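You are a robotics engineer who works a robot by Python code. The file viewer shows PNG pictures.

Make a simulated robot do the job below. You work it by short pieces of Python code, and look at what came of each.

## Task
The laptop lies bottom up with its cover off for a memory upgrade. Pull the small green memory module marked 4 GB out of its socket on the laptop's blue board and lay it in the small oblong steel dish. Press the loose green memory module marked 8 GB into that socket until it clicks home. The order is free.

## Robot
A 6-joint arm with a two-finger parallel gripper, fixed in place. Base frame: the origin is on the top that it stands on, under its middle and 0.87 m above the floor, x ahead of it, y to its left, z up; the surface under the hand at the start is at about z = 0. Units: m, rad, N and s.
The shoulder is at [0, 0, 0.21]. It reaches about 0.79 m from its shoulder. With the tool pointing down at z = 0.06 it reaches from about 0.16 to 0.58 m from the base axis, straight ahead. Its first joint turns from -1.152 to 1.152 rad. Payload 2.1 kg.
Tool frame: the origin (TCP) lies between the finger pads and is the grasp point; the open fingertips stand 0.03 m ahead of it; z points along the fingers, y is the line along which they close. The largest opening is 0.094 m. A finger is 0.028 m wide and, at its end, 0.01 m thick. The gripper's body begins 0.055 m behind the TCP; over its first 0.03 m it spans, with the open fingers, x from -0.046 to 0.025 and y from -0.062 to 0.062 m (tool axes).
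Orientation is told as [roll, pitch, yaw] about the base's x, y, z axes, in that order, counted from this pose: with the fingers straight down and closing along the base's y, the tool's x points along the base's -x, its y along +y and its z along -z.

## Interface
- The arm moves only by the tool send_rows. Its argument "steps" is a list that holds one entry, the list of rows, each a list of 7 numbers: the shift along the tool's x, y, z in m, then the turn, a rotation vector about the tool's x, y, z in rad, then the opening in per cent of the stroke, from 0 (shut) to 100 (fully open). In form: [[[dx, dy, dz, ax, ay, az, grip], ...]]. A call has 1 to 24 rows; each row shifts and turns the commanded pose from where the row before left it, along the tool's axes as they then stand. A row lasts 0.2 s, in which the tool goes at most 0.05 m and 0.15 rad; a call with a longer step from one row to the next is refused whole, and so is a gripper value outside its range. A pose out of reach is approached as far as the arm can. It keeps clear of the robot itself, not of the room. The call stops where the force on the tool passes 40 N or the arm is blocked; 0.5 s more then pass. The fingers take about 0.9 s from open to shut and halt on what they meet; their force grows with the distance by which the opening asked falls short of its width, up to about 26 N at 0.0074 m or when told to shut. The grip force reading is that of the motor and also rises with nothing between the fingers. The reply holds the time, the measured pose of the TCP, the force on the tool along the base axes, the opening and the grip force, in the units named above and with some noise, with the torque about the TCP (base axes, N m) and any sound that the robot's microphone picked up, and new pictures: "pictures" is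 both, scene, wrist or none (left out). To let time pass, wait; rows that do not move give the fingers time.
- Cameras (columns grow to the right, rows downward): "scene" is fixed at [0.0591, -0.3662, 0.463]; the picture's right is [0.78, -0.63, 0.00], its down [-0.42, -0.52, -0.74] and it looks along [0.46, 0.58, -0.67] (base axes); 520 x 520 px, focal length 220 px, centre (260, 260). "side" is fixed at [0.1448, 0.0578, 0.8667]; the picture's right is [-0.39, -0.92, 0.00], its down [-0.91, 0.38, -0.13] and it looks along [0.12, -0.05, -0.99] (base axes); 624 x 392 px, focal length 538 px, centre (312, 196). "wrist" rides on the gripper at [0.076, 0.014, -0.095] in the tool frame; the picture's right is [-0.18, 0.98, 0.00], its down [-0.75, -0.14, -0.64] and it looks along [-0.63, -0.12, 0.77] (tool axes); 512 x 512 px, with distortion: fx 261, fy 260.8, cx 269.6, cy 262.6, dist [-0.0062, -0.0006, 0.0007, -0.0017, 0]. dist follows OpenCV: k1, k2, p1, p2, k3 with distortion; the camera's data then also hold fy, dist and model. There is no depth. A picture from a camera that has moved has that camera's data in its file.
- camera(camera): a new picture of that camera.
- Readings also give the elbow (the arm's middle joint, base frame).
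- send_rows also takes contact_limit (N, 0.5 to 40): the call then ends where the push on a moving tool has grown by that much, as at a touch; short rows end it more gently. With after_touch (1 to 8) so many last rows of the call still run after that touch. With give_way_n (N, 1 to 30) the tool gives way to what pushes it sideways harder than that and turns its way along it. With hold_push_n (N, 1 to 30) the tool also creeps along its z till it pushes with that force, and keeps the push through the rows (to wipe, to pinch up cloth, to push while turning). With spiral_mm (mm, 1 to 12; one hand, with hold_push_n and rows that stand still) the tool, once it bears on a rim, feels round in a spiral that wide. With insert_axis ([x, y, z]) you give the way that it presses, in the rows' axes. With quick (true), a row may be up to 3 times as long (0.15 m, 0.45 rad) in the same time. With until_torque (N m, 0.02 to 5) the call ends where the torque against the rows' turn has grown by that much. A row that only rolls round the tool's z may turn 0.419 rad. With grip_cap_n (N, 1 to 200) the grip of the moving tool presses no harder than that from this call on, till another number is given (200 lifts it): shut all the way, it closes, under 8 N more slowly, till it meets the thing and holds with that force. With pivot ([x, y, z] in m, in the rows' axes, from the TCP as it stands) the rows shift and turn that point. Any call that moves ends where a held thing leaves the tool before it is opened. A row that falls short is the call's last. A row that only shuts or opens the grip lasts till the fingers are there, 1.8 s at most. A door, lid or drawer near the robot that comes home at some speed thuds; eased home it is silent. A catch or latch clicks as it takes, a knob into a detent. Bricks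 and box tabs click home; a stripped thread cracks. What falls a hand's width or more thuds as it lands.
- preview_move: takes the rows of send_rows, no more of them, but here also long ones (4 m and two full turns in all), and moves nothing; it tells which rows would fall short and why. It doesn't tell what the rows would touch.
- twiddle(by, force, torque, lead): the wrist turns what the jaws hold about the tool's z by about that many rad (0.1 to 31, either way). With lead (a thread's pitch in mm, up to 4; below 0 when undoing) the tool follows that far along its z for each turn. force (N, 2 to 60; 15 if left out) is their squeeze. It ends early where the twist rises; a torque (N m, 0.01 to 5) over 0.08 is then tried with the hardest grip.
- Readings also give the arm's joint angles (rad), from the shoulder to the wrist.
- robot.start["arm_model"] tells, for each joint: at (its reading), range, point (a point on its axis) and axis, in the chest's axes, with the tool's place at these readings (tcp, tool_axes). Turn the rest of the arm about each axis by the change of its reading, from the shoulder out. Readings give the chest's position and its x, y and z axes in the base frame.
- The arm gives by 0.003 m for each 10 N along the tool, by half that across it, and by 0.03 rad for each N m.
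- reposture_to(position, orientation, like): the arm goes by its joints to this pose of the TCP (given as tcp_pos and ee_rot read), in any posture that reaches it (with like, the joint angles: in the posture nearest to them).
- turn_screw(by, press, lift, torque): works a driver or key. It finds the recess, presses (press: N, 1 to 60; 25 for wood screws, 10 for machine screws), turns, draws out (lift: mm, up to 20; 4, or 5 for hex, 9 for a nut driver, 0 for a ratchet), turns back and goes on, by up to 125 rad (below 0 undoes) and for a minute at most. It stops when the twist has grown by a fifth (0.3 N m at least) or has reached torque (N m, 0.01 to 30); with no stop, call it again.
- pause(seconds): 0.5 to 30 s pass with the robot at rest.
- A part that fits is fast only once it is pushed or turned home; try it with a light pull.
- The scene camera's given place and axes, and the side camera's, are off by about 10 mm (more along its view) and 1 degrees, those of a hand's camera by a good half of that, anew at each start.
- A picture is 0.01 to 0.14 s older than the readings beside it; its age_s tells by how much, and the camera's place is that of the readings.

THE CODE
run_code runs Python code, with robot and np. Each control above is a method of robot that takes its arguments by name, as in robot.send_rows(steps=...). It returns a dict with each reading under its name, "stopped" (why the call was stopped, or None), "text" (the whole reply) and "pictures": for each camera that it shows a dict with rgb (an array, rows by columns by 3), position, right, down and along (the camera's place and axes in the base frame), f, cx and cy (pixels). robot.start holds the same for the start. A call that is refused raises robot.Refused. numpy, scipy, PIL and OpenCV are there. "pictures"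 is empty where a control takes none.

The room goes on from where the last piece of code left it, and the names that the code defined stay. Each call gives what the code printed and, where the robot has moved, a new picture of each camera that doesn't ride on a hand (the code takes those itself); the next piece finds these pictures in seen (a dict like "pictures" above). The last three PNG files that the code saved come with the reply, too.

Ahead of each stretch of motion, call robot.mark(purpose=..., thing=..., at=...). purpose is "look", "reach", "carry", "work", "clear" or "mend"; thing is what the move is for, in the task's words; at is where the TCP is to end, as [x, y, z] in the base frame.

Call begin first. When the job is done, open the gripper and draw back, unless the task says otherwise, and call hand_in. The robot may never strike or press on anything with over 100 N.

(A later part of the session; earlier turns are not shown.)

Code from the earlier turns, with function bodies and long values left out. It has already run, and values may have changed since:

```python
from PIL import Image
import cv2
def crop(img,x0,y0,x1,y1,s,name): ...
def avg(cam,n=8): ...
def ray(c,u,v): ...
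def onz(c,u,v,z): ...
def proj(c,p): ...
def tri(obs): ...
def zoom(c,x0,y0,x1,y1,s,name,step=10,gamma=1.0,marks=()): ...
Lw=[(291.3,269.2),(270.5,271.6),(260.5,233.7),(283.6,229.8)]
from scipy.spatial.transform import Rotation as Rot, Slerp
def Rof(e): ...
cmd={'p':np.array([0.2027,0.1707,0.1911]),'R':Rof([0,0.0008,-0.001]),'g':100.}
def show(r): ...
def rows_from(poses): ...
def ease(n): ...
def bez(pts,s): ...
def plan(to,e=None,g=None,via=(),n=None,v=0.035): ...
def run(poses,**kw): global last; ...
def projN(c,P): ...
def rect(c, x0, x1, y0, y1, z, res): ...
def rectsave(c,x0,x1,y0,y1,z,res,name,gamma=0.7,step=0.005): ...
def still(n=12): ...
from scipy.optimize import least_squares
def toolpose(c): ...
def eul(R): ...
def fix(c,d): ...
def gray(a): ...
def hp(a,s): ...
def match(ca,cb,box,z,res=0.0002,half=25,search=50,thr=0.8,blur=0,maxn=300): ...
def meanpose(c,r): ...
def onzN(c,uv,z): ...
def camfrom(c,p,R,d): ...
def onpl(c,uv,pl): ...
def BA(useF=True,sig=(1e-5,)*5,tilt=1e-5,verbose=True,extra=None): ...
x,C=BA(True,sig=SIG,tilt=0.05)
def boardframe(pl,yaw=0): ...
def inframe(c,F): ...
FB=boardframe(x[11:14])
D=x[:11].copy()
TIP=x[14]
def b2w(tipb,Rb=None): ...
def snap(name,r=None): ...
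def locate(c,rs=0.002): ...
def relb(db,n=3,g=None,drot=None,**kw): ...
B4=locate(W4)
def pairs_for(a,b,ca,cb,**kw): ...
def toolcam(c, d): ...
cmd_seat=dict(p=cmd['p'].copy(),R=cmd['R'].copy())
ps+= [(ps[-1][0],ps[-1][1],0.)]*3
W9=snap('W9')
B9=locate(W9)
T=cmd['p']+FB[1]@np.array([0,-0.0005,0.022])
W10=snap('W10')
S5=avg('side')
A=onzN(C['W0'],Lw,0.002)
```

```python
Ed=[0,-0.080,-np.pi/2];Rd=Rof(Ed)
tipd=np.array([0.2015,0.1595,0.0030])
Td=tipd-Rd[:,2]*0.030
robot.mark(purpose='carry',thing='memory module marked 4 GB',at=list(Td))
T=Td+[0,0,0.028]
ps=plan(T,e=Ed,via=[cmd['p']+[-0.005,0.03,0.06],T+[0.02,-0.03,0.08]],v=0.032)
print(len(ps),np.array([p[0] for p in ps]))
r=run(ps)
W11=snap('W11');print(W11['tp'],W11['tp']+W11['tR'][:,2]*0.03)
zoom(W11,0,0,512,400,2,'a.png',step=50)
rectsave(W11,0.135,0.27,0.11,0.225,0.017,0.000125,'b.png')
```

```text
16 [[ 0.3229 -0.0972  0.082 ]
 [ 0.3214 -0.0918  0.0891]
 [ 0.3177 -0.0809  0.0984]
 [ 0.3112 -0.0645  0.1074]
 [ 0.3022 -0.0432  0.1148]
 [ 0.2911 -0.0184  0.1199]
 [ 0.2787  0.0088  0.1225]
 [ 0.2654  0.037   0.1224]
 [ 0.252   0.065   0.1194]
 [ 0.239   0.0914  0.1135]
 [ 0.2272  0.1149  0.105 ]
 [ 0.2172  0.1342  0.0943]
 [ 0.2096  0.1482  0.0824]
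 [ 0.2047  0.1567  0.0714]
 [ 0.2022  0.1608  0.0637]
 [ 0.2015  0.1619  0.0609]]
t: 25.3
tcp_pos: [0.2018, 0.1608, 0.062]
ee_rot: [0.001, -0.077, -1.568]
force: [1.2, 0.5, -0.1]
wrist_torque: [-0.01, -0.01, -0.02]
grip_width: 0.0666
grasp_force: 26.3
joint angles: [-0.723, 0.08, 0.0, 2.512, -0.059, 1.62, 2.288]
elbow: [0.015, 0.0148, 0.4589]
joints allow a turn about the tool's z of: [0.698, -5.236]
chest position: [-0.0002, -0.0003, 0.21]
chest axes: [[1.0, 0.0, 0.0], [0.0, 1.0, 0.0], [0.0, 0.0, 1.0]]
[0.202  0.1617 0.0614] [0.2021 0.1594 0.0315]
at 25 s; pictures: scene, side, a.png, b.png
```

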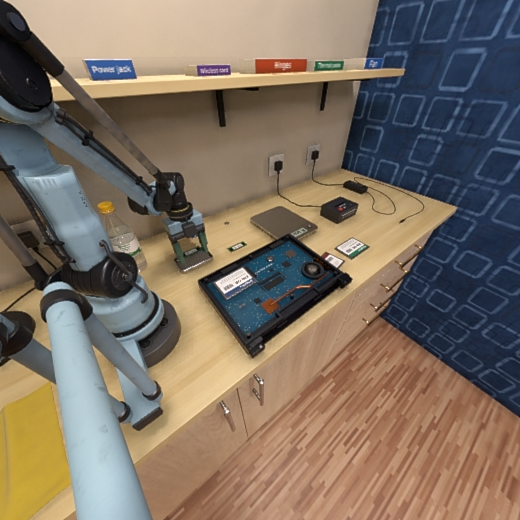

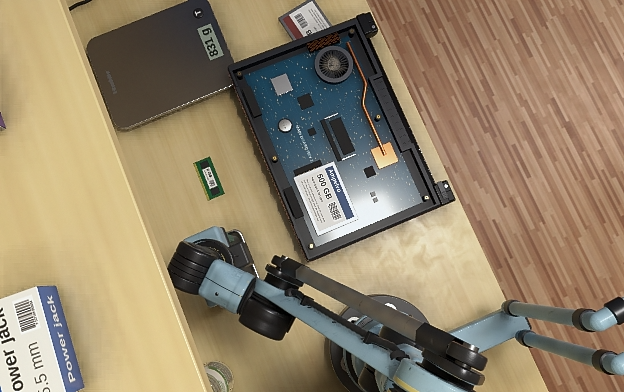

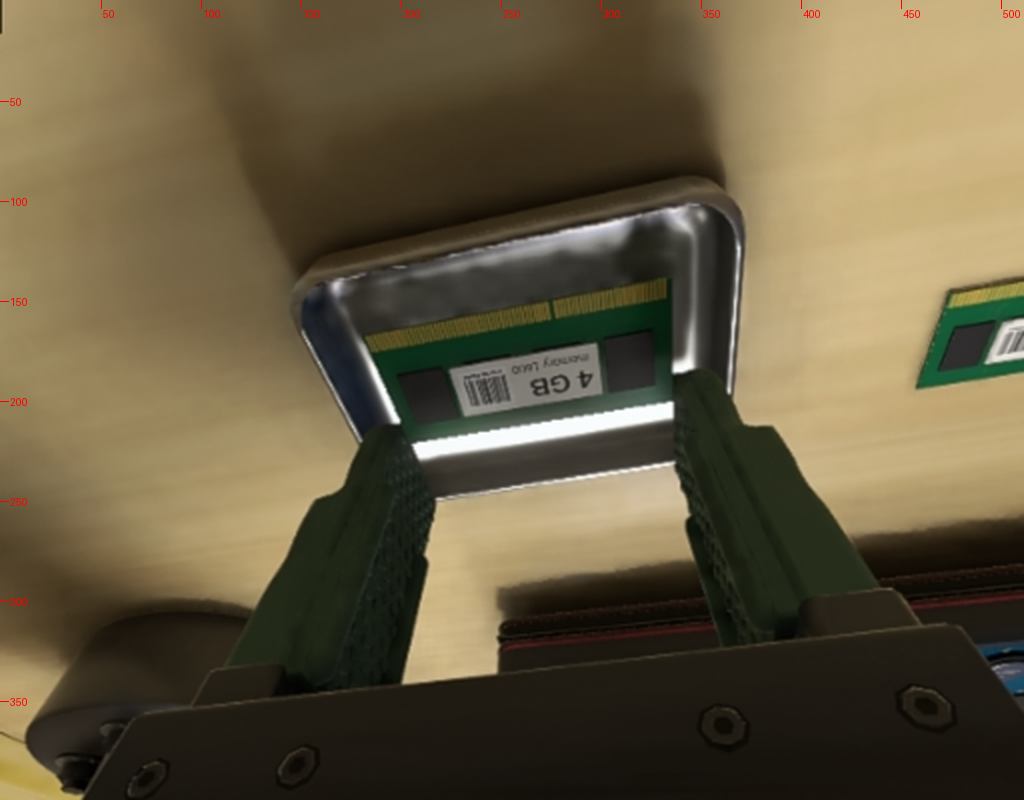

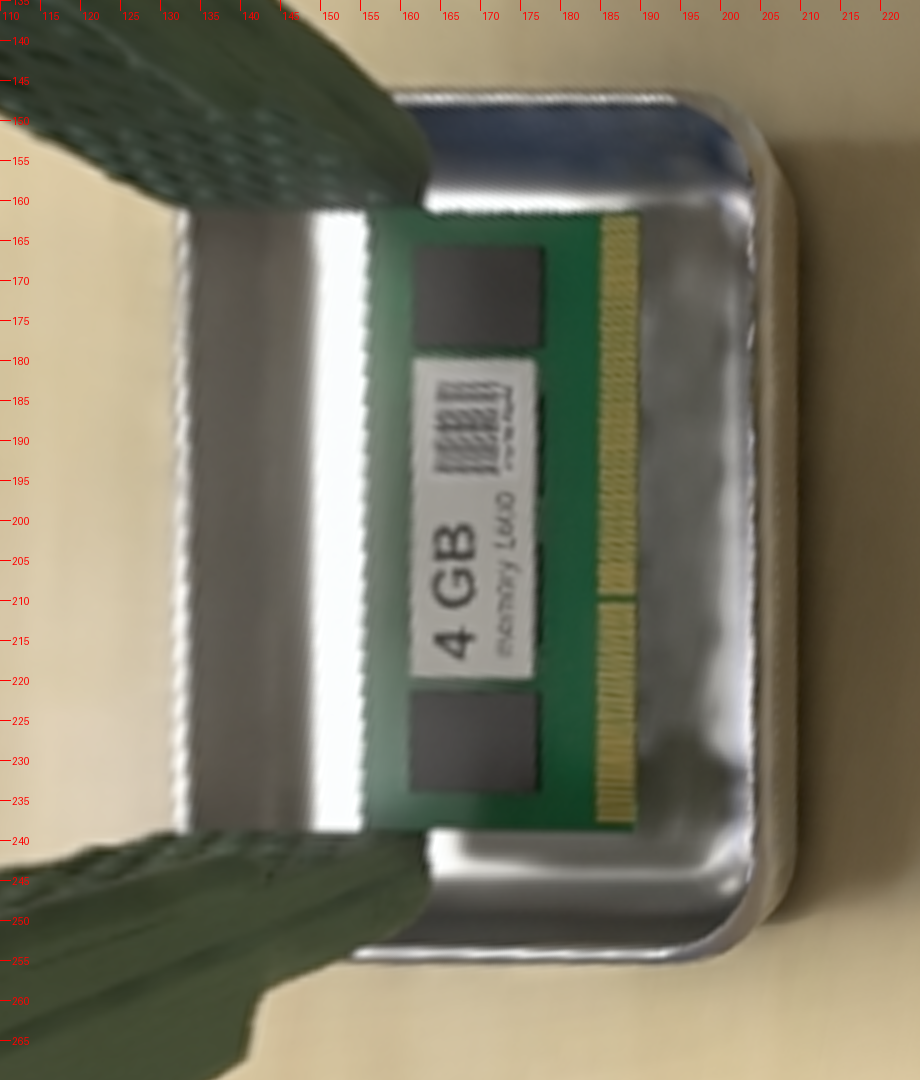

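```python
tipnow=W11['tp']+W11['tR'][:,2]*0.03
T=cmd['p']+np.array([0.2010,0.1592,0.0018])-tipnow
p_before=cmd['p'].copy()
r=run(plan(T,n=8),contact_limit=2.5)
W12=snap('W12');print(T,W12['tp'],W12['tp']+W12['tR'][:,2]*0.03)
zoom(W12,100,80,512,300,2.5,'a.png',step=50)
rectsave(W12,0.135,0.27,0.11,0.225,0.004,0.000125,'b.png')
```

```text
t: 27.6
tcp_pos: [0.2016, 0.1609, 0.0347]
ee_rot: [0.001, -0.077, -1.568]
force: [0.1, 0.2, 0.9]
wrist_torque: [0.0, 0.06, -0.02]
grip_width: 0.0666
grasp_force: 25.8
joint angles: [-0.721, 0.222, 0.0, 2.677, -0.059, 1.62, 2.286]
elbow: [0.0429, 0.0364, 0.4537]
joints allow a turn about the tool's z of: [0.698, -5.236]
chest position: [-0.0002, -0.0003, 0.21]
chest axes: [[1.0, 0.0, 0.0], [0.0, 1.0, 0.0], [0.0, 0.0, 1.0]]
stopped in row 8: the force on the tool changed by as much as was asked; the commanded pose now lies on the row's line, as far along as the tool got
[0.2004 0.1617 0.0312] [0.2011 0.1616 0.0351] [0.2012 0.1593 0.0052]
at 28 s; pictures: scene, side, a.png, b.png
```

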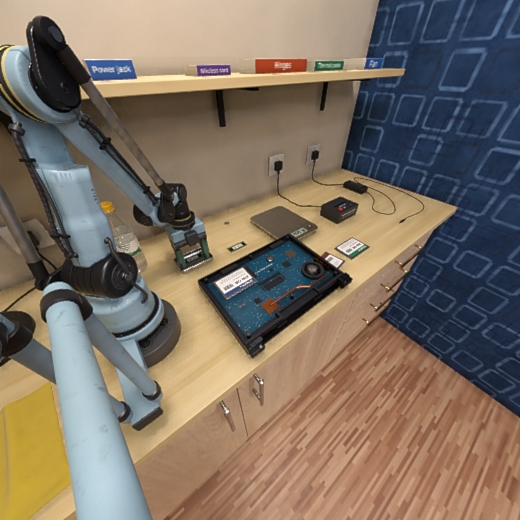

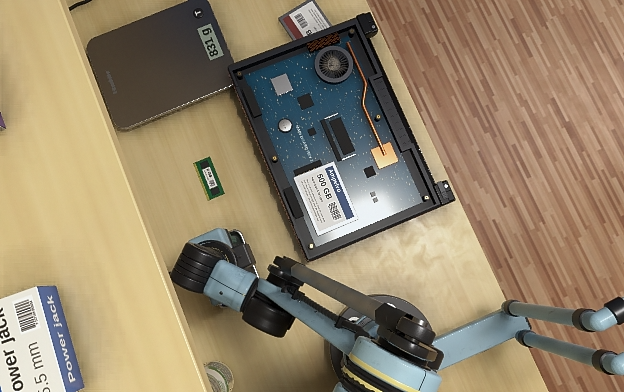

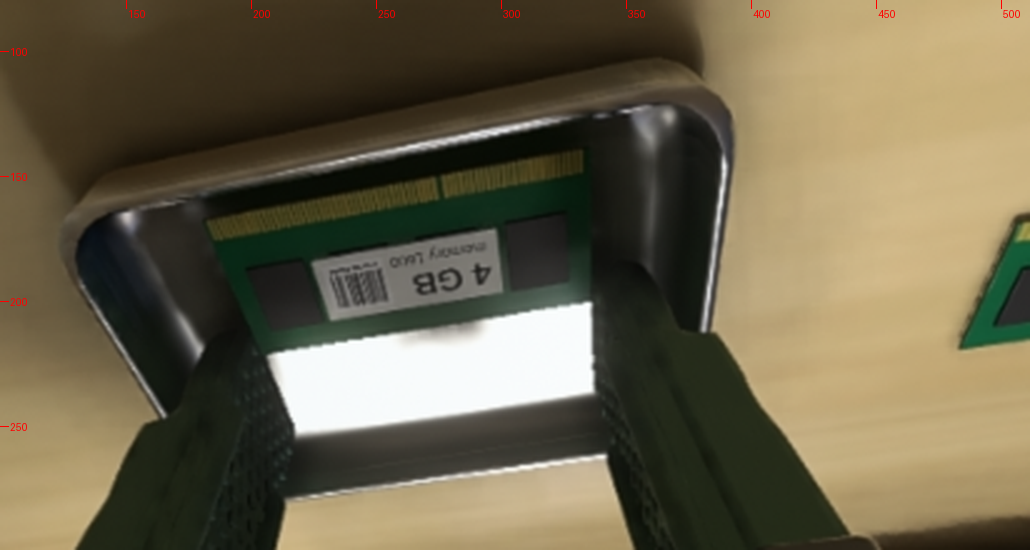

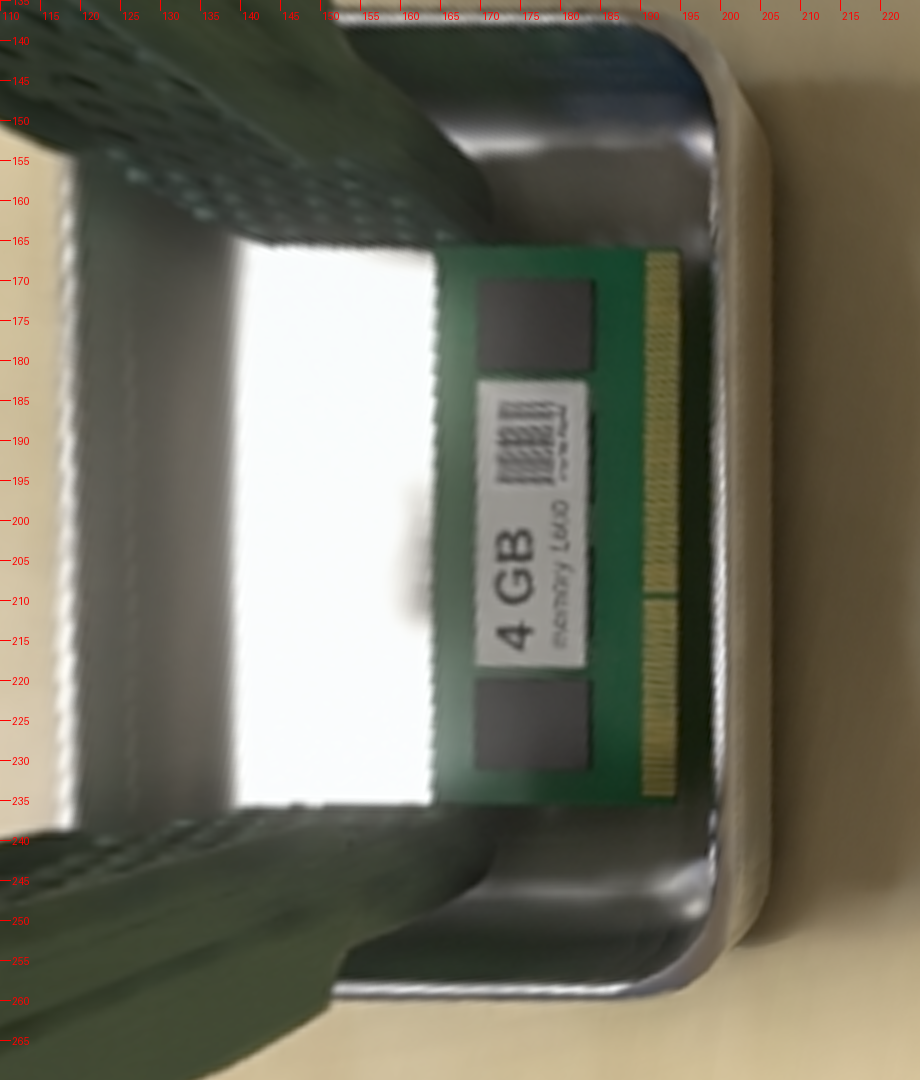

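```python
a=rectsave(C['W0'],0.305,0.395,0.125,0.175,0.002,0.0001,None)
b=rectsave(W11,0.305,0.395,0.125,0.175,0.002,0.0001,None)
c=rectsave(W12,0.305,0.395,0.125,0.175,0.002,0.0001,None)
im=Image.new('RGB',(a.width*3,a.height));[im.paste(k,(i*a.width,0)) for i,k in enumerate((a,b,c))];im.save('a.png')
S6=avg('side');rectsave(S6,0.27,0.37,-0.10,-0.03,0.03,0.0001,'b.png')
```

```text
at 28 s; pictures: a.png, b.png
```

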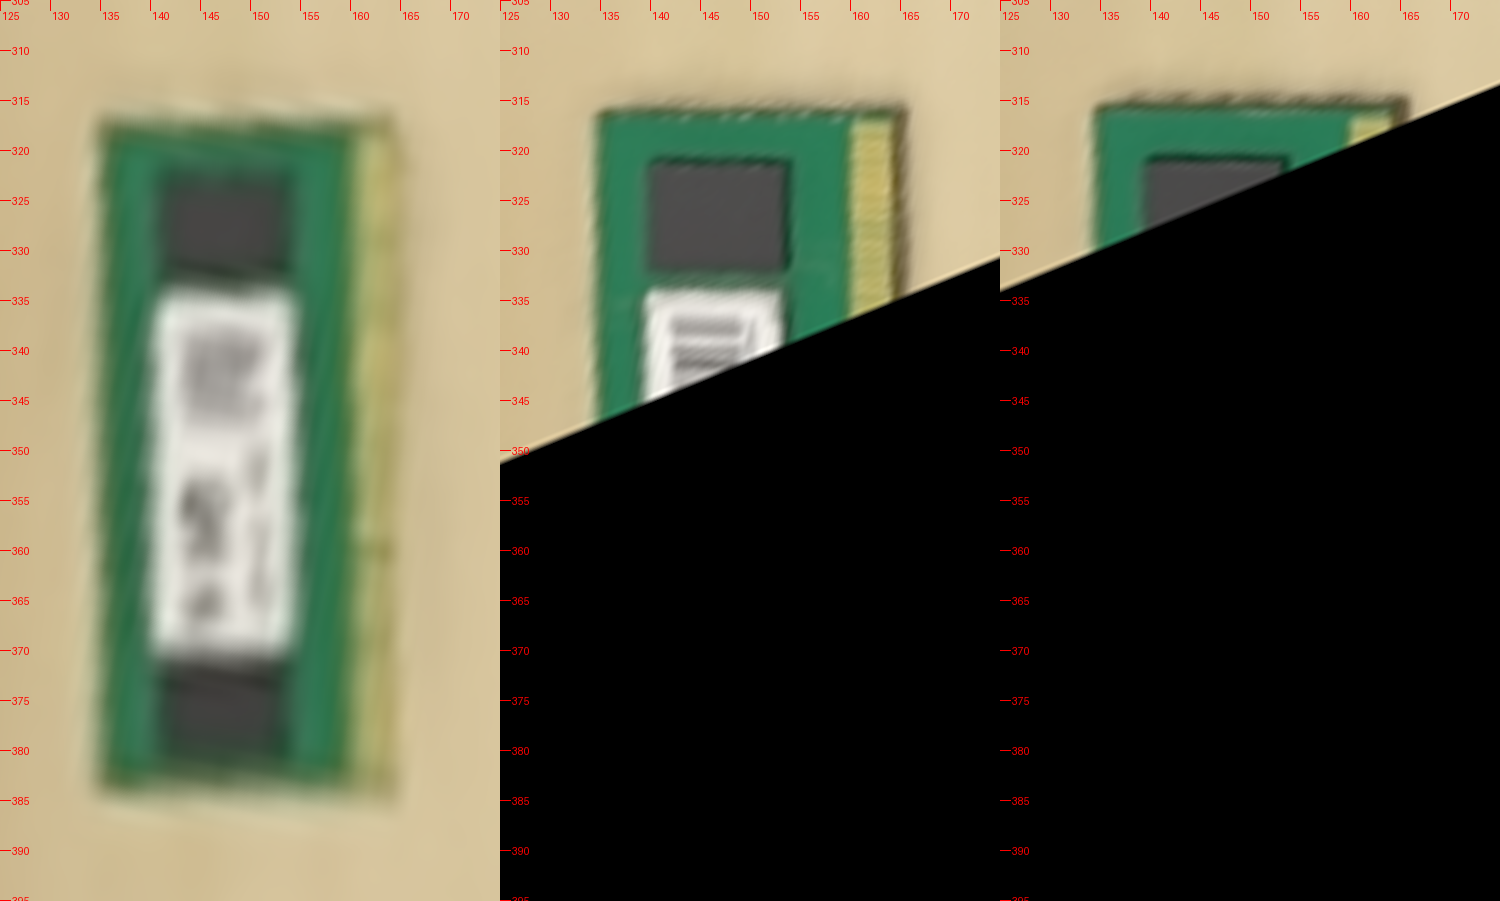

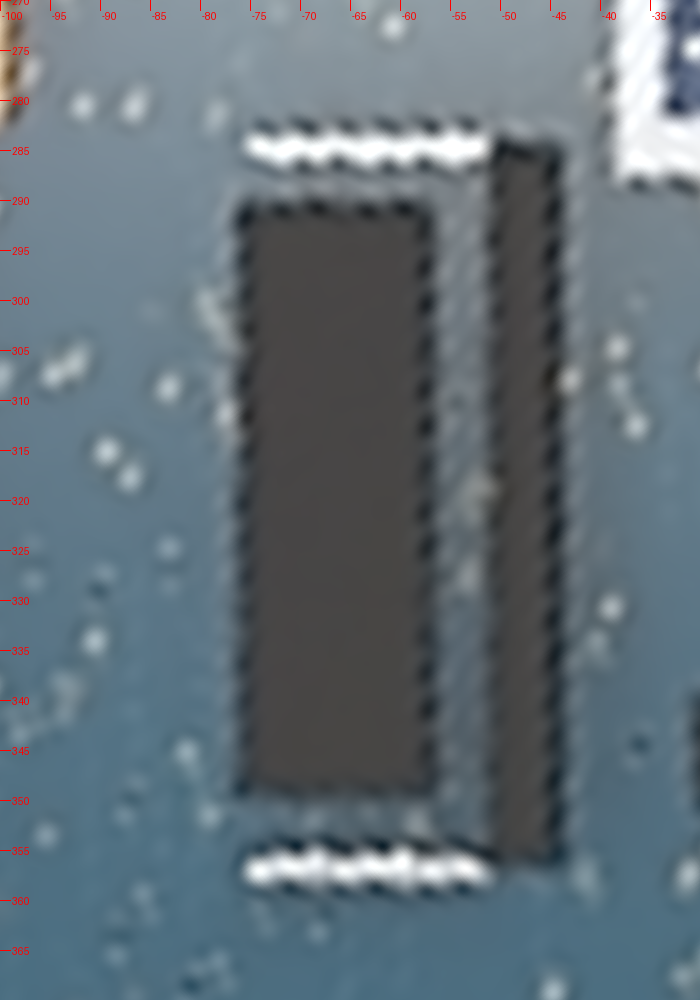

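```python
cmd['p']=np.array([0.2005,0.1617,0.0346])
robot.mark(purpose='clear',thing='memory module marked 4 GB',at=list(cmd['p']))
r=run([(cmd['p'].copy(),cmd['R'].copy(),77.)])
Eg=[0,-0.042,-np.pi/2-0.006];Rg=Rof(Eg)
tipg=np.array([0.3501,0.1260,0.0008]);Tg=tipg-Rg[:,2]*0.030
robot.mark(purpose='reach',thing='memory module marked 8 GB',at=list(Tg))
T=Tg+[0,0,0.012]
ps=plan(T,e=Eg,via=[cmd['p']+[0,0,0.05],cmd['p']+[0,0,0.075],T+[0,0,0.065]],v=0.028)
ps=[(p,R,77. if i<5 else 82.) for i,(p,R,g) in enumerate(ps)]
print(np.array([p[0] for p in ps]))
if r['grip_width']>0.070:
    r=run(ps)
    W13=snap('W13');print(W13['tp'],W13['tp']+W13['tR'][:,2]*0.03,eul(W13['tR']))
    zoom(W13,0,0,512,400,2,'a.png',step=50)
    rectsave(W13,0.30,0.40,0.105,0.18,0.002,0.0001,'b.png')
```

```text
t: 28.4
tcp_pos: [0.2016, 0.1609, 0.0347]
ee_rot: [0.001, -0.077, -1.568]
force: [0.9, 0.0, -0.4]
mean force: [0.14, 0.08, 0.46]
wrist_torque: [0.02, 0.03, 0.01]
grip_width: 0.0724
grasp_force: 0.1
joint angles: [-0.721, 0.222, 0.0, 2.676, -0.058, 1.62, 2.286]
elbow: [0.0429, 0.0364, 0.4537]
joints allow a turn about the tool's z of: [0.698, -5.236]
chest position: [-0.0002, -0.0003, 0.21]
chest axes: [[1.0, 0.0, 0.0], [0.0, 1.0, 0.0], [0.0, 0.0, 1.0]]
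[[0.2005 0.1617 0.0378]
 [0.2007 0.1617 0.047 ]
 [0.2024 0.1613 0.0618]
 [0.2112 0.1592 0.0789]
 [0.2306 0.1548 0.0904]
 [0.2549 0.1492 0.0947]
 [0.2804 0.1433 0.0937]
 [0.3046 0.1377 0.0884]
 [0.3253 0.133  0.0794]
 [0.3403 0.1295 0.0675]
 [0.348  0.1278 0.0549]
 [0.35   0.1273 0.0459]
 [0.3501 0.1273 0.0428]]
t: 31.2
tcp_pos: [0.349, 0.1278, 0.0444]
ee_rot: [0.004, -0.044, -1.576]
force: [0.4, 0.5, 0.3]
wrist_torque: [0.02, 0.02, -0.01]
grip_width: 0.0776
grasp_force: 0.0
joint angles: [-0.37, 0.478, 0.0, 2.45, -0.042, 1.583, 1.946]
elbow: [0.1038, 0.0421, 0.4309]
joints allow a turn about the tool's z of: [1.047, -4.887]
chest position: [-0.0002, -0.0003, 0.21]
chest axes: [[1.0, 0.0, 0.0], [0.0, 1.0, 0.0], [0.0, 0.0, 1.0]]
[0.3494 0.1287 0.044 ] [0.3495 0.1275 0.014 ] [ 0.0037 -0.0423 -1.5757]
at 31 s; pictures: scene, side, a.png, b.png
```

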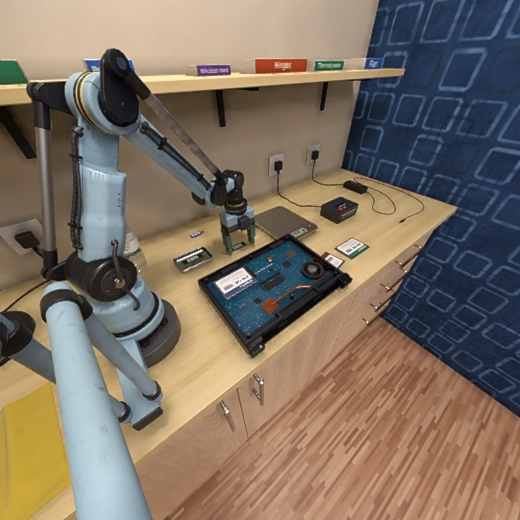

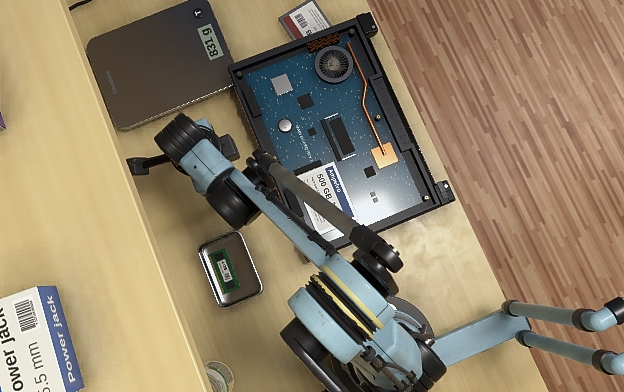

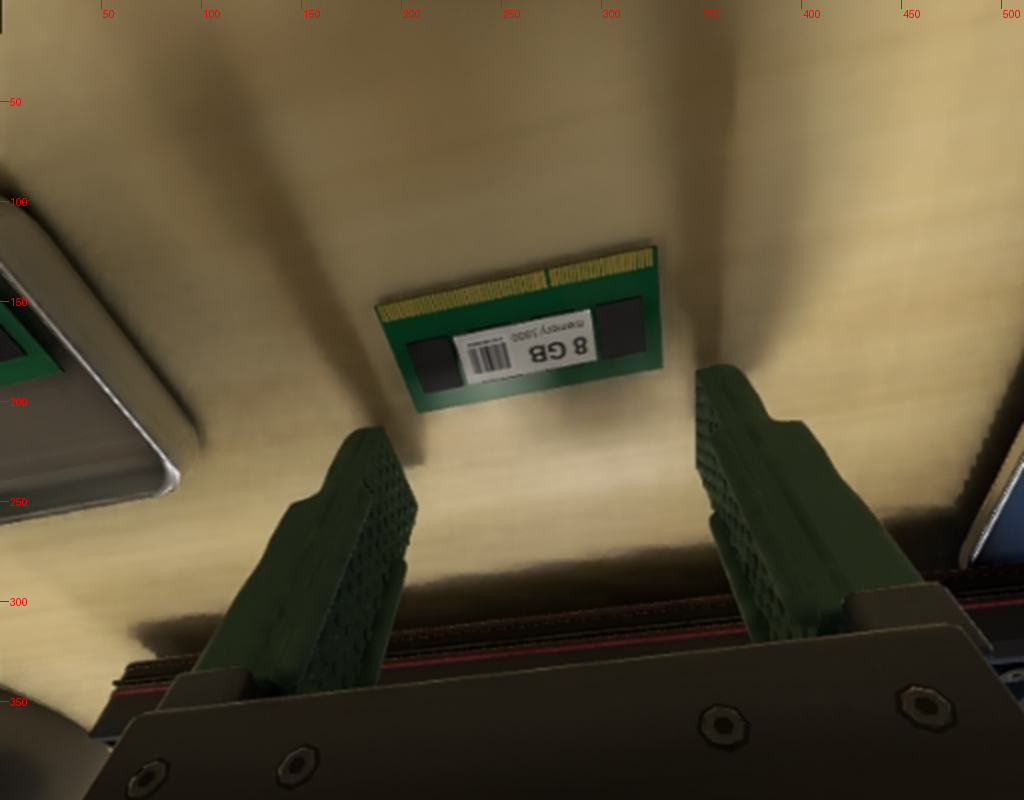

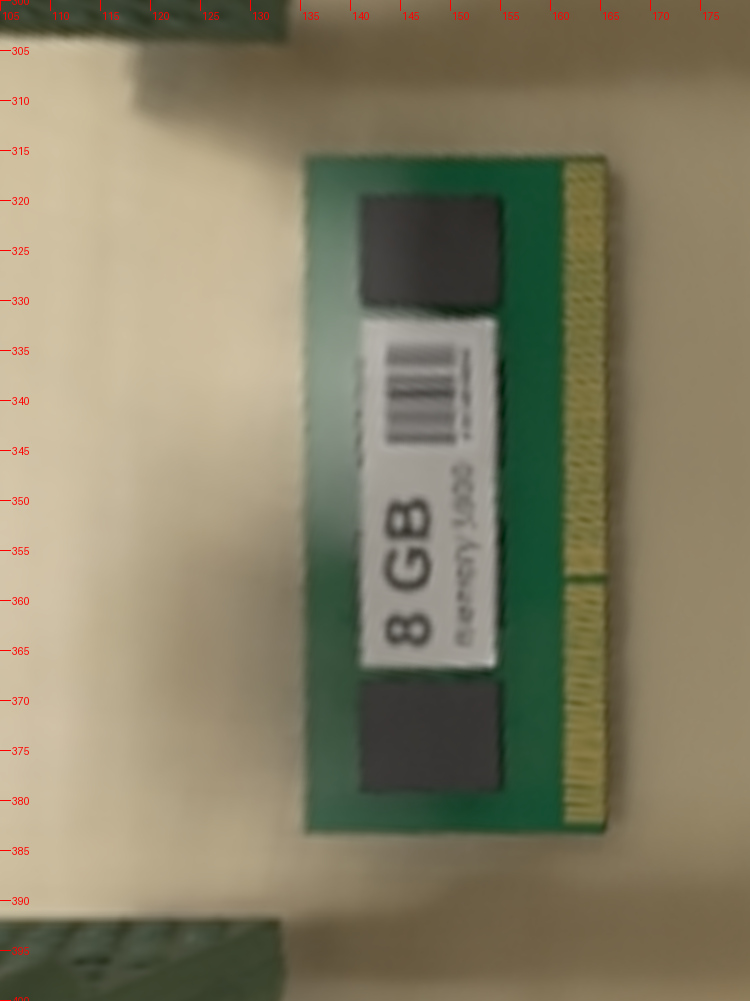

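```python
tipnow=W13['tp']+W13['tR'][:,2]*0.03
Eg=[-0.003,-0.042,-np.pi/2-0.001]
T=cmd['p']+np.array([0.3494,0.1271,-0.0003])-tipnow
off=W13['tp']-cmd['p']
r=run(plan(T,e=Eg,n=6),contact_limit=2.5)
W14=snap('W14');print(T,off,W14['tp'],W14['tp']+W14['tR'][:,2]*0.03,eul(W14['tR']))
zoom(W14,160,130,380,290,5,'a.png',gamma=0.7)
rectsave(W14,0.295,0.405,0.105,0.18,0.002,0.0001,'b.png')
```

```text
t: 33.1
tcp_pos: [0.3494, 0.1266, 0.0302]
ee_rot: [0.004, -0.044, -1.576]
force: [0.1, 0.2, 1.1]
wrist_torque: [-0.02, 0.01, -0.01]
grip_width: 0.0776
grasp_force: 0.1
joint angles: [-0.37, 0.522, 0.0, 2.499, -0.042, 1.583, 1.946]
elbow: [0.1163, 0.0488, 0.4246]
joints allow a turn about the tool's z of: [1.047, -4.887]
chest position: [-0.0002, -0.0003, 0.21]
chest axes: [[1.0, 0.0, 0.0], [0.0, 1.0, 0.0], [0.0, 0.0, 1.0]]
stopped in row 6: the force on the tool changed by as much as was asked; the commanded pose now lies on the row's line, as far along as the tool got
[0.35   0.1269 0.0285] [-0.0007  0.0015  0.0012] [0.3504 0.1275 0.0304] [0.3504 0.1262 0.0004] [ 0.0032 -0.0428 -1.5754]
at 33 s; pictures: scene, side, a.png, b.png
```

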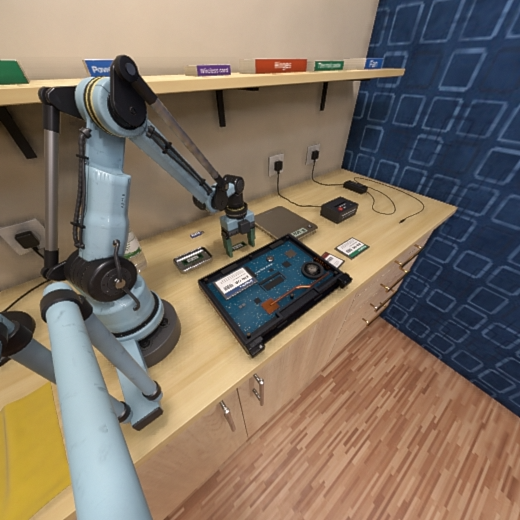

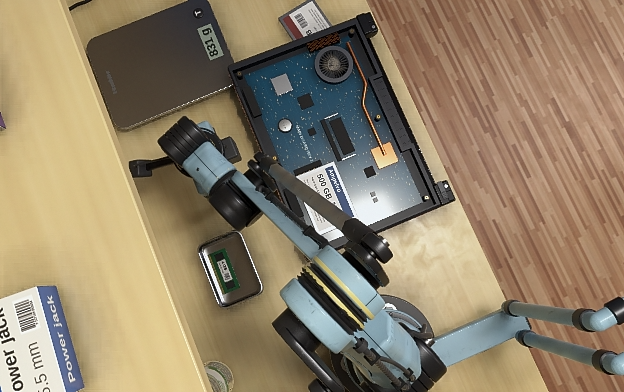

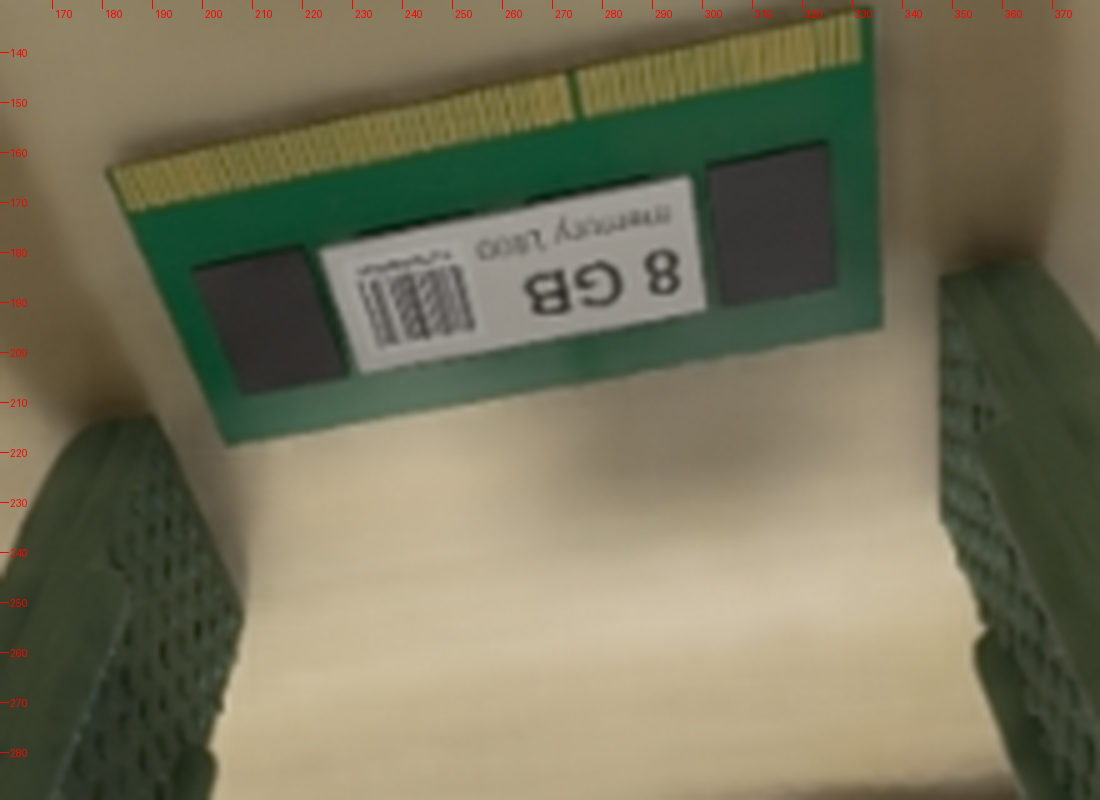

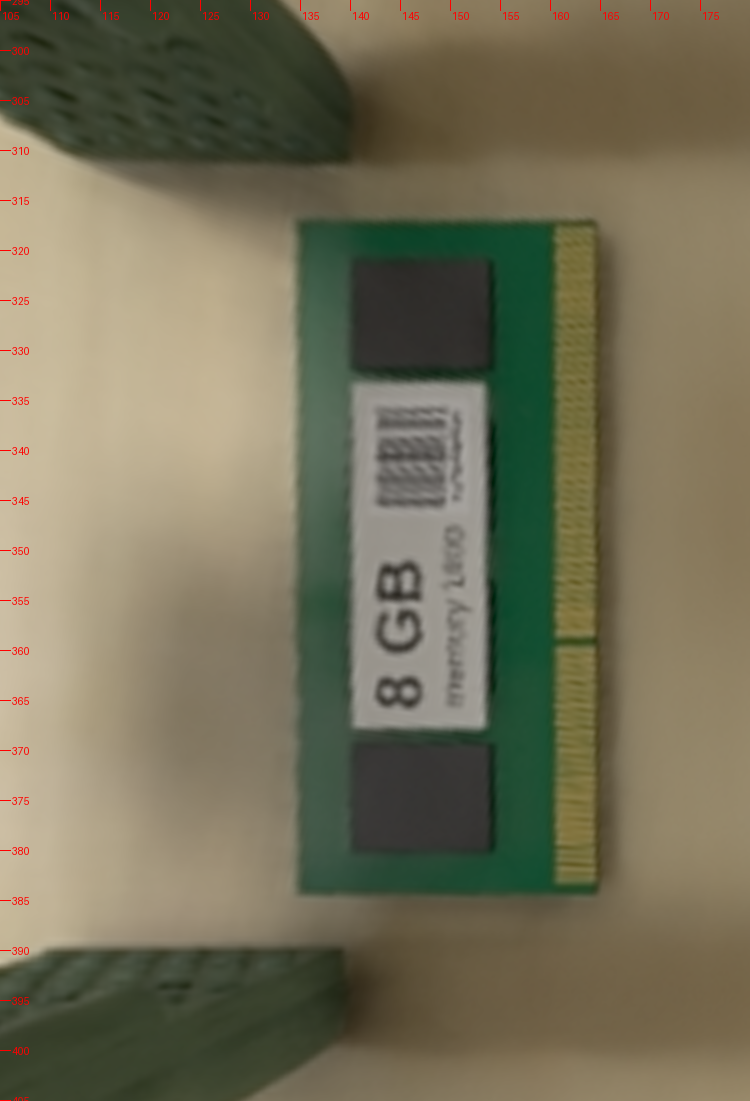

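```python
cmd['p']=np.array([0.35,0.1269,0.0300])
r=run([(cmd['p'].copy(),cmd['R'].copy(),0.)]*2)
W15=snap('W15')
zoom(W15,160,120,380,280,5,'a.png',gamma=0.7)
if 0.064<r['grip_width']<0.069 and r['grasp_force']>20:
    robot.mark(purpose='carry',thing='memory module marked 8 GB',at=list(cmd_seat['p']))
    r=run(plan(cmd['p']+[0,0,0.015],n=4))
    W16=snap('W16')
    zoom(W16,160,120,380,280,5,'b.png',gamma=0.7)
```

```text
t: 34.2
tcp_pos: [0.3502, 0.1262, 0.0305]
ee_rot: [0.001, -0.044, -1.572]
force: [0.0, 0.5, -0.1]
mean force: [0.25, 0.3, 0.4]
wrist_torque: [0.0, 0.0, -0.01]
grip_width: 0.0664
grasp_force: 26.1
joint angles: [-0.367, 0.524, 0.0, 2.498, -0.04, 1.585, 1.937]
elbow: [0.1152, 0.0475, 0.4265]
joints allow a turn about the tool's z of: [1.047, -4.887]
chest position: [-0.0002, -0.0003, 0.21]
chest axes: [[1.0, 0.0, 0.0], [0.0, 1.0, 0.0], [0.0, 0.0, 1.0]]
t: 35.4
tcp_pos: [0.3498, 0.1267, 0.0457]
ee_rot: [0.001, -0.044, -1.572]
force: [0.1, -1.5, 0.5]
wrist_torque: [0.0, -0.02, 0.02]
grip_width: 0.0664
grasp_force: 26.2
joint angles: [-0.368, 0.473, 0.0, 2.442, -0.04, 1.585, 1.939]
elbow: [0.1057, 0.0422, 0.4301]
joints allow a turn about the tool's z of: [1.047, -4.887]
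chest position: [-0.0002, -0.0003, 0.21]
chest axes: [[1.0, 0.0, 0.0], [0.0, 1.0, 0.0], [0.0, 0.0, 1.0]]
at 35 s; pictures: scene, side, a.png, b.png
```

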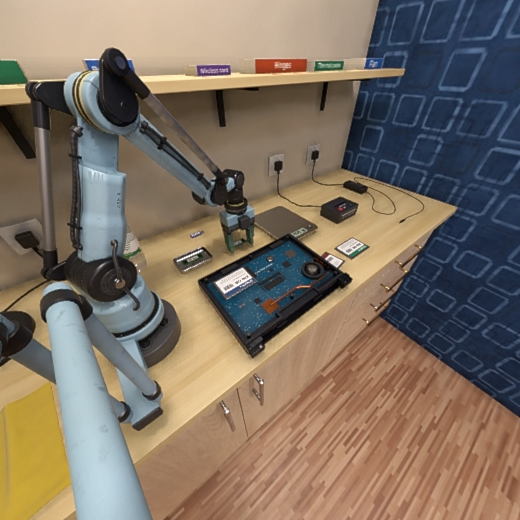

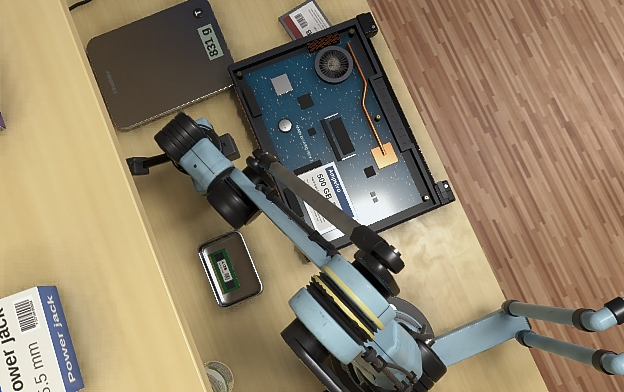

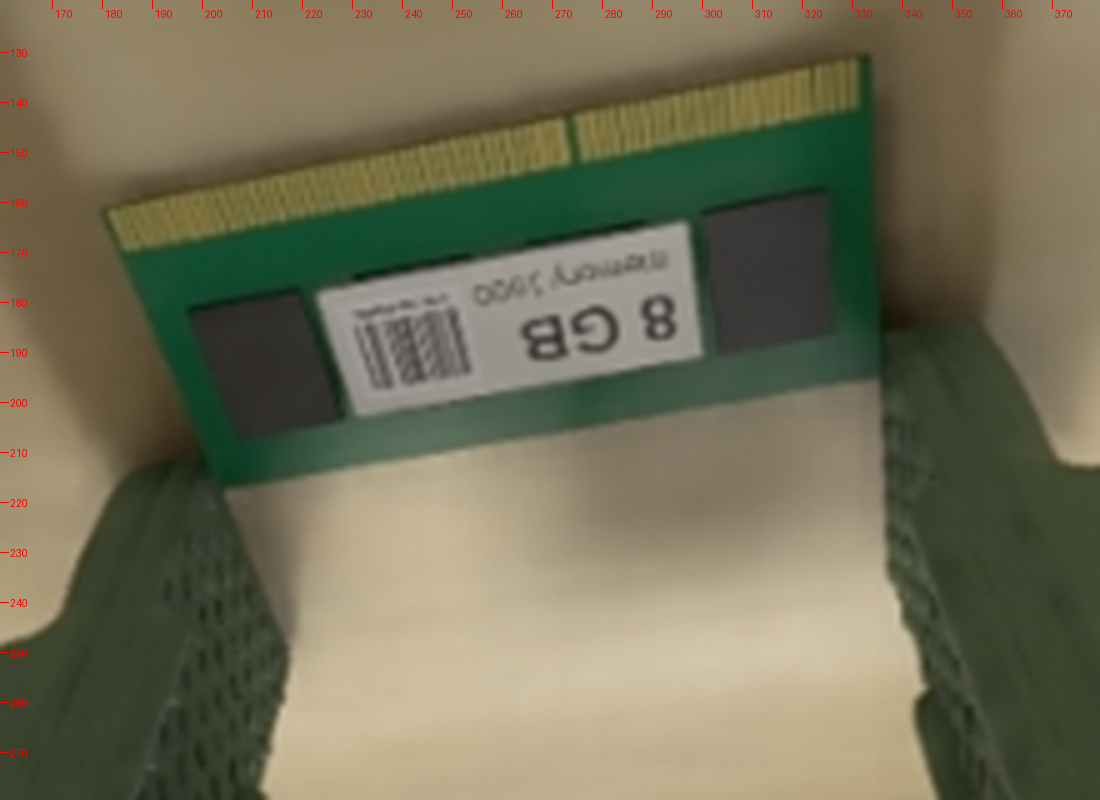

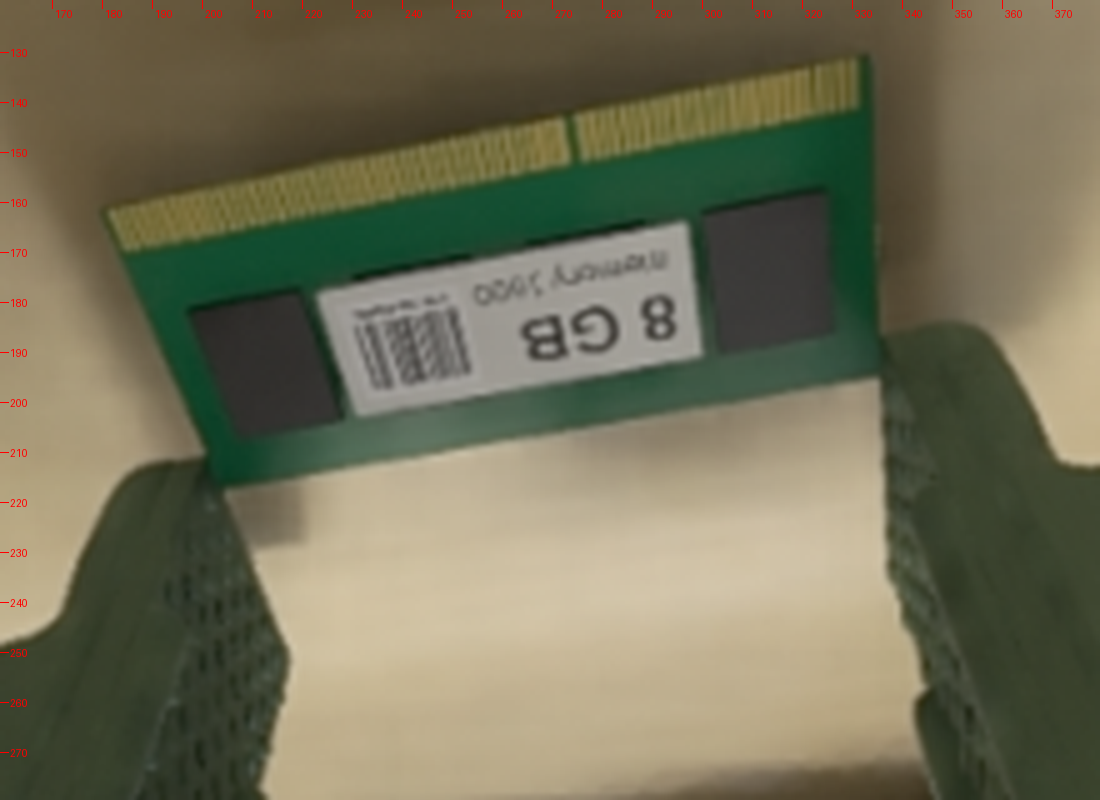

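```python
feats=[(-0.0266,-0.0134,0.006),(-0.0266,0.0004,0.006),(0.0328,-0.0134,0.006),(0.0328,0.0004,0.006),
       (-0.0142,-0.0131,0.0066),(-0.0142,0.0003,0.0066),(0.0203,-0.0131,0.0066),(0.0203,0.0003,0.0066),
       (-0.030,0.0064,0.005),(0.0360,0.0064,0.005),(0.0117,0.0064,0.005)]
def nrm(a):
    a=np.clip(a,1,255);l=np.log(a)
    return np.stack([l[...,1]-l[...,0],0.5*l.mean(-1)],-1).astype(np.float32)
def modmatch(ref,cb,half=16,search=22,res=0.0001):
    out=[]
    for (fx,fy,fz) in feats:
        h=half*res;s=(half+search)*res
        t=nrm(rect(ref,fx-h,fx+h+res/2,fy-h,fy+h+res/2,fz,res));b=nrm(rect(cb,fx-s,fx+s+res/2,fy-s,fy+s+res/2,fz,res))
        m=cv2.matchTemplate(b,t,cv2.TM_CCOEFF_NORMED);_,mv,_,(j,i)=cv2.minMaxLoc(m)
        d=np.array([(i-search)*res,(j-search)*res,0])
        out.append((np.array([fx,fy,fz]),d,projN(cb,np.array([fx,fy,fz])+d),mv))
    return out
def inhand(c,p0,R_0,rs=(0.002,0.002,0.05)):
    for it in range(2):
        cb=camfrom(c,p0,R_0,D);m=modmatch(B4,cb)
        P=np.array([o[0] for o in m]);U=np.array([o[2] for o in m])
        f=lambda e:np.r_[((projN(camfrom(c,p0+e[:3],Rot.from_rotvec(e[3:]).as_matrix()@R_0,D),P)-U)/0.25).ravel(),e[3:]/np.array(rs)]
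        s=least_squares(f,np.zeros(6),x_scale=0.001,loss='soft_l1')
        p0=p0+s.x[:3];R_0=Rot.from_rotvec(s.x[3:]).as_matrix()@R_0
    print([round(o[3],2) for o in m],np.round(s.fun[:-3]*0.25,1))
    print('tip',(p0+R_0[:,2]*TIP)*1000,eul(R_0)-[0,0,-np.pi/2]);return p0,R_0
Rh=Rof([0.001,-0.043,-np.pi/2]);ph=np.array([0.0033,-0.0286,0.0055])-Rh[:,2]*TIP
ph,Rh=inhand(W16,ph,Rh)
a=rectsave(B4,-0.04,0.048,-0.03,0.022,0.005,0.0001,None);b=rectsave(camfrom(W16,ph,Rh,D),-0.04,0.048,-0.03,0.022,0.005,0.0001,None)
im=Image.new('RGB',(a.width*3,a.height));im.paste(a,(0,0));im.paste(b,(a.width,0));im.paste(Image.blend(a,b,0.5),(2*a.width,0));im.save('a.png')
```

```text
[0.99, 0.95, 0.87, 0.94, 0.9, 0.99, 0.98, 0.97, 0.72, 0.85, 0.99] [ 0.4 -0.1 -0.1 -0.5 -0.3 -0.4  0.   0.1  0.1  0.1 -0.   0.1 -0.1 -0.3
  0.   0.1 -0.3  4.3  2.6  2.8 -0.  -0.2]
tip [  3.2917 -28.3264   5.7649] [ 0.0008 -0.0415 -0.0006]
at 35 s; pictures: a.png
```

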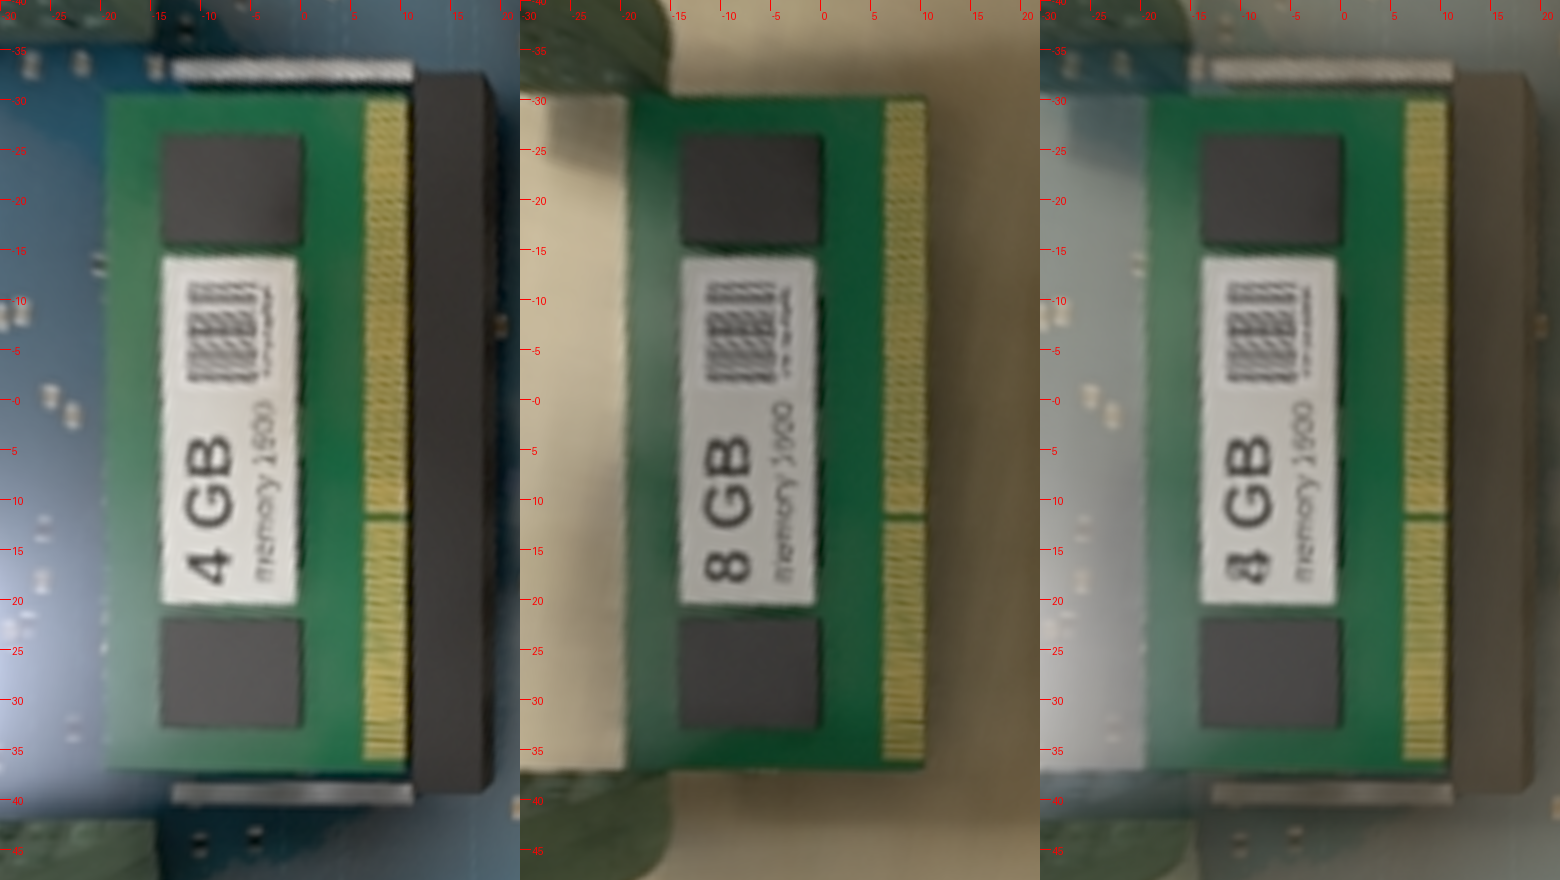

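```python
tipS=ph+Rh[:,2]*TIP
T,E=b2w(tipS+[0,-0.0012,0.007],Rh)
robot.mark(purpose='carry',thing='memory module marked 8 GB',at=list(b2w(tipS,Rh)[0]))
ps=plan(T,e=E,via=[cmd['p']+[0,0,0.11],T+[0,0.01,0.075]],v=0.03)
print(np.array([p[0] for p in ps]))
r=run(ps)
W17=snap('W17');B17=locate(W17)
print('to go mm',(tipS-B17['tip'])*1000,'rot',Rot.from_matrix(Rh@B17['tR'].T).as_rotvec())
inhand(W17,ph,Rh)
zoom(W17,150,100,380,280,5,'a.png',gamma=0.6)
```

```text
[[ 0.35    0.1269  0.0478]
 [ 0.3499  0.1261  0.0562]
 [ 0.3495  0.1228  0.0693]
 [ 0.3485  0.1143  0.0854]
 [ 0.3467  0.0987  0.1011]
 [ 0.3441  0.0767  0.1135]
 [ 0.3411  0.0504  0.1213]
 [ 0.3378  0.0221  0.1246]
 [ 0.3345 -0.0064  0.1237]
 [ 0.3315 -0.0334  0.119 ]
 [ 0.3288 -0.0573  0.111 ]
 [ 0.3267 -0.0767  0.1003]
 [ 0.3253 -0.0901  0.088 ]
 [ 0.3247 -0.0973  0.0765]
 [ 0.3245 -0.0998  0.0685]
 [ 0.3245 -0.1002  0.0657]]
t: 39.2
tcp_pos: [0.3258, -0.1013, 0.0654]
ee_rot: [0.021, 0.006, -1.569]
force: [-0.2, -0.3, -0.1]
wrist_torque: [0.01, 0.03, 0.0]
grip_width: 0.0664
grasp_force: 26.1
joint angles: [0.305, 0.291, 0.0, 2.421, 0.012, 1.55, 1.264]
elbow: [0.0694, -0.0231, 0.4506]
joints allow a turn about the tool's z of: [1.745, -4.189]
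chest position: [-0.0002, -0.0003, 0.21]
chest axes: [[1.0, 0.0, 0.0], [0.0, 1.0, 0.0], [0.0, 0.0, 1.0]]
n 142 rms px 0.1202354238729263 corr [-0.0001  0.0016  0.001  -0.0033  0.001  -0.0007] 
 tip in board mm [  4.896  -28.5687  12.9072] eul [ 0.001  -0.0443  0.001 ]
to go mm [-1.6043  0.2423 -7.1423] rot [ 0.0028  0.0002 -0.0016]
[1.0, 0.99, 0.81, 0.89, 1.0, 0.99, 0.99, 0.97, 0.78, 0.87, 0.99] [ 0.1 -0.2 -0.  -0.2  0.8 -0.4 -0.2  0.2 -0.  -0.2 -0.1  0.2 -0.  -0.2
  0.  -0.  -0.1  3.9  2.3  2.9 -0.2  0. ]
tip [  3.3663 -28.1578   6.1726] [ 0.0015 -0.04    0.0003]
at 39 s; pictures: scene, side, a.png
```

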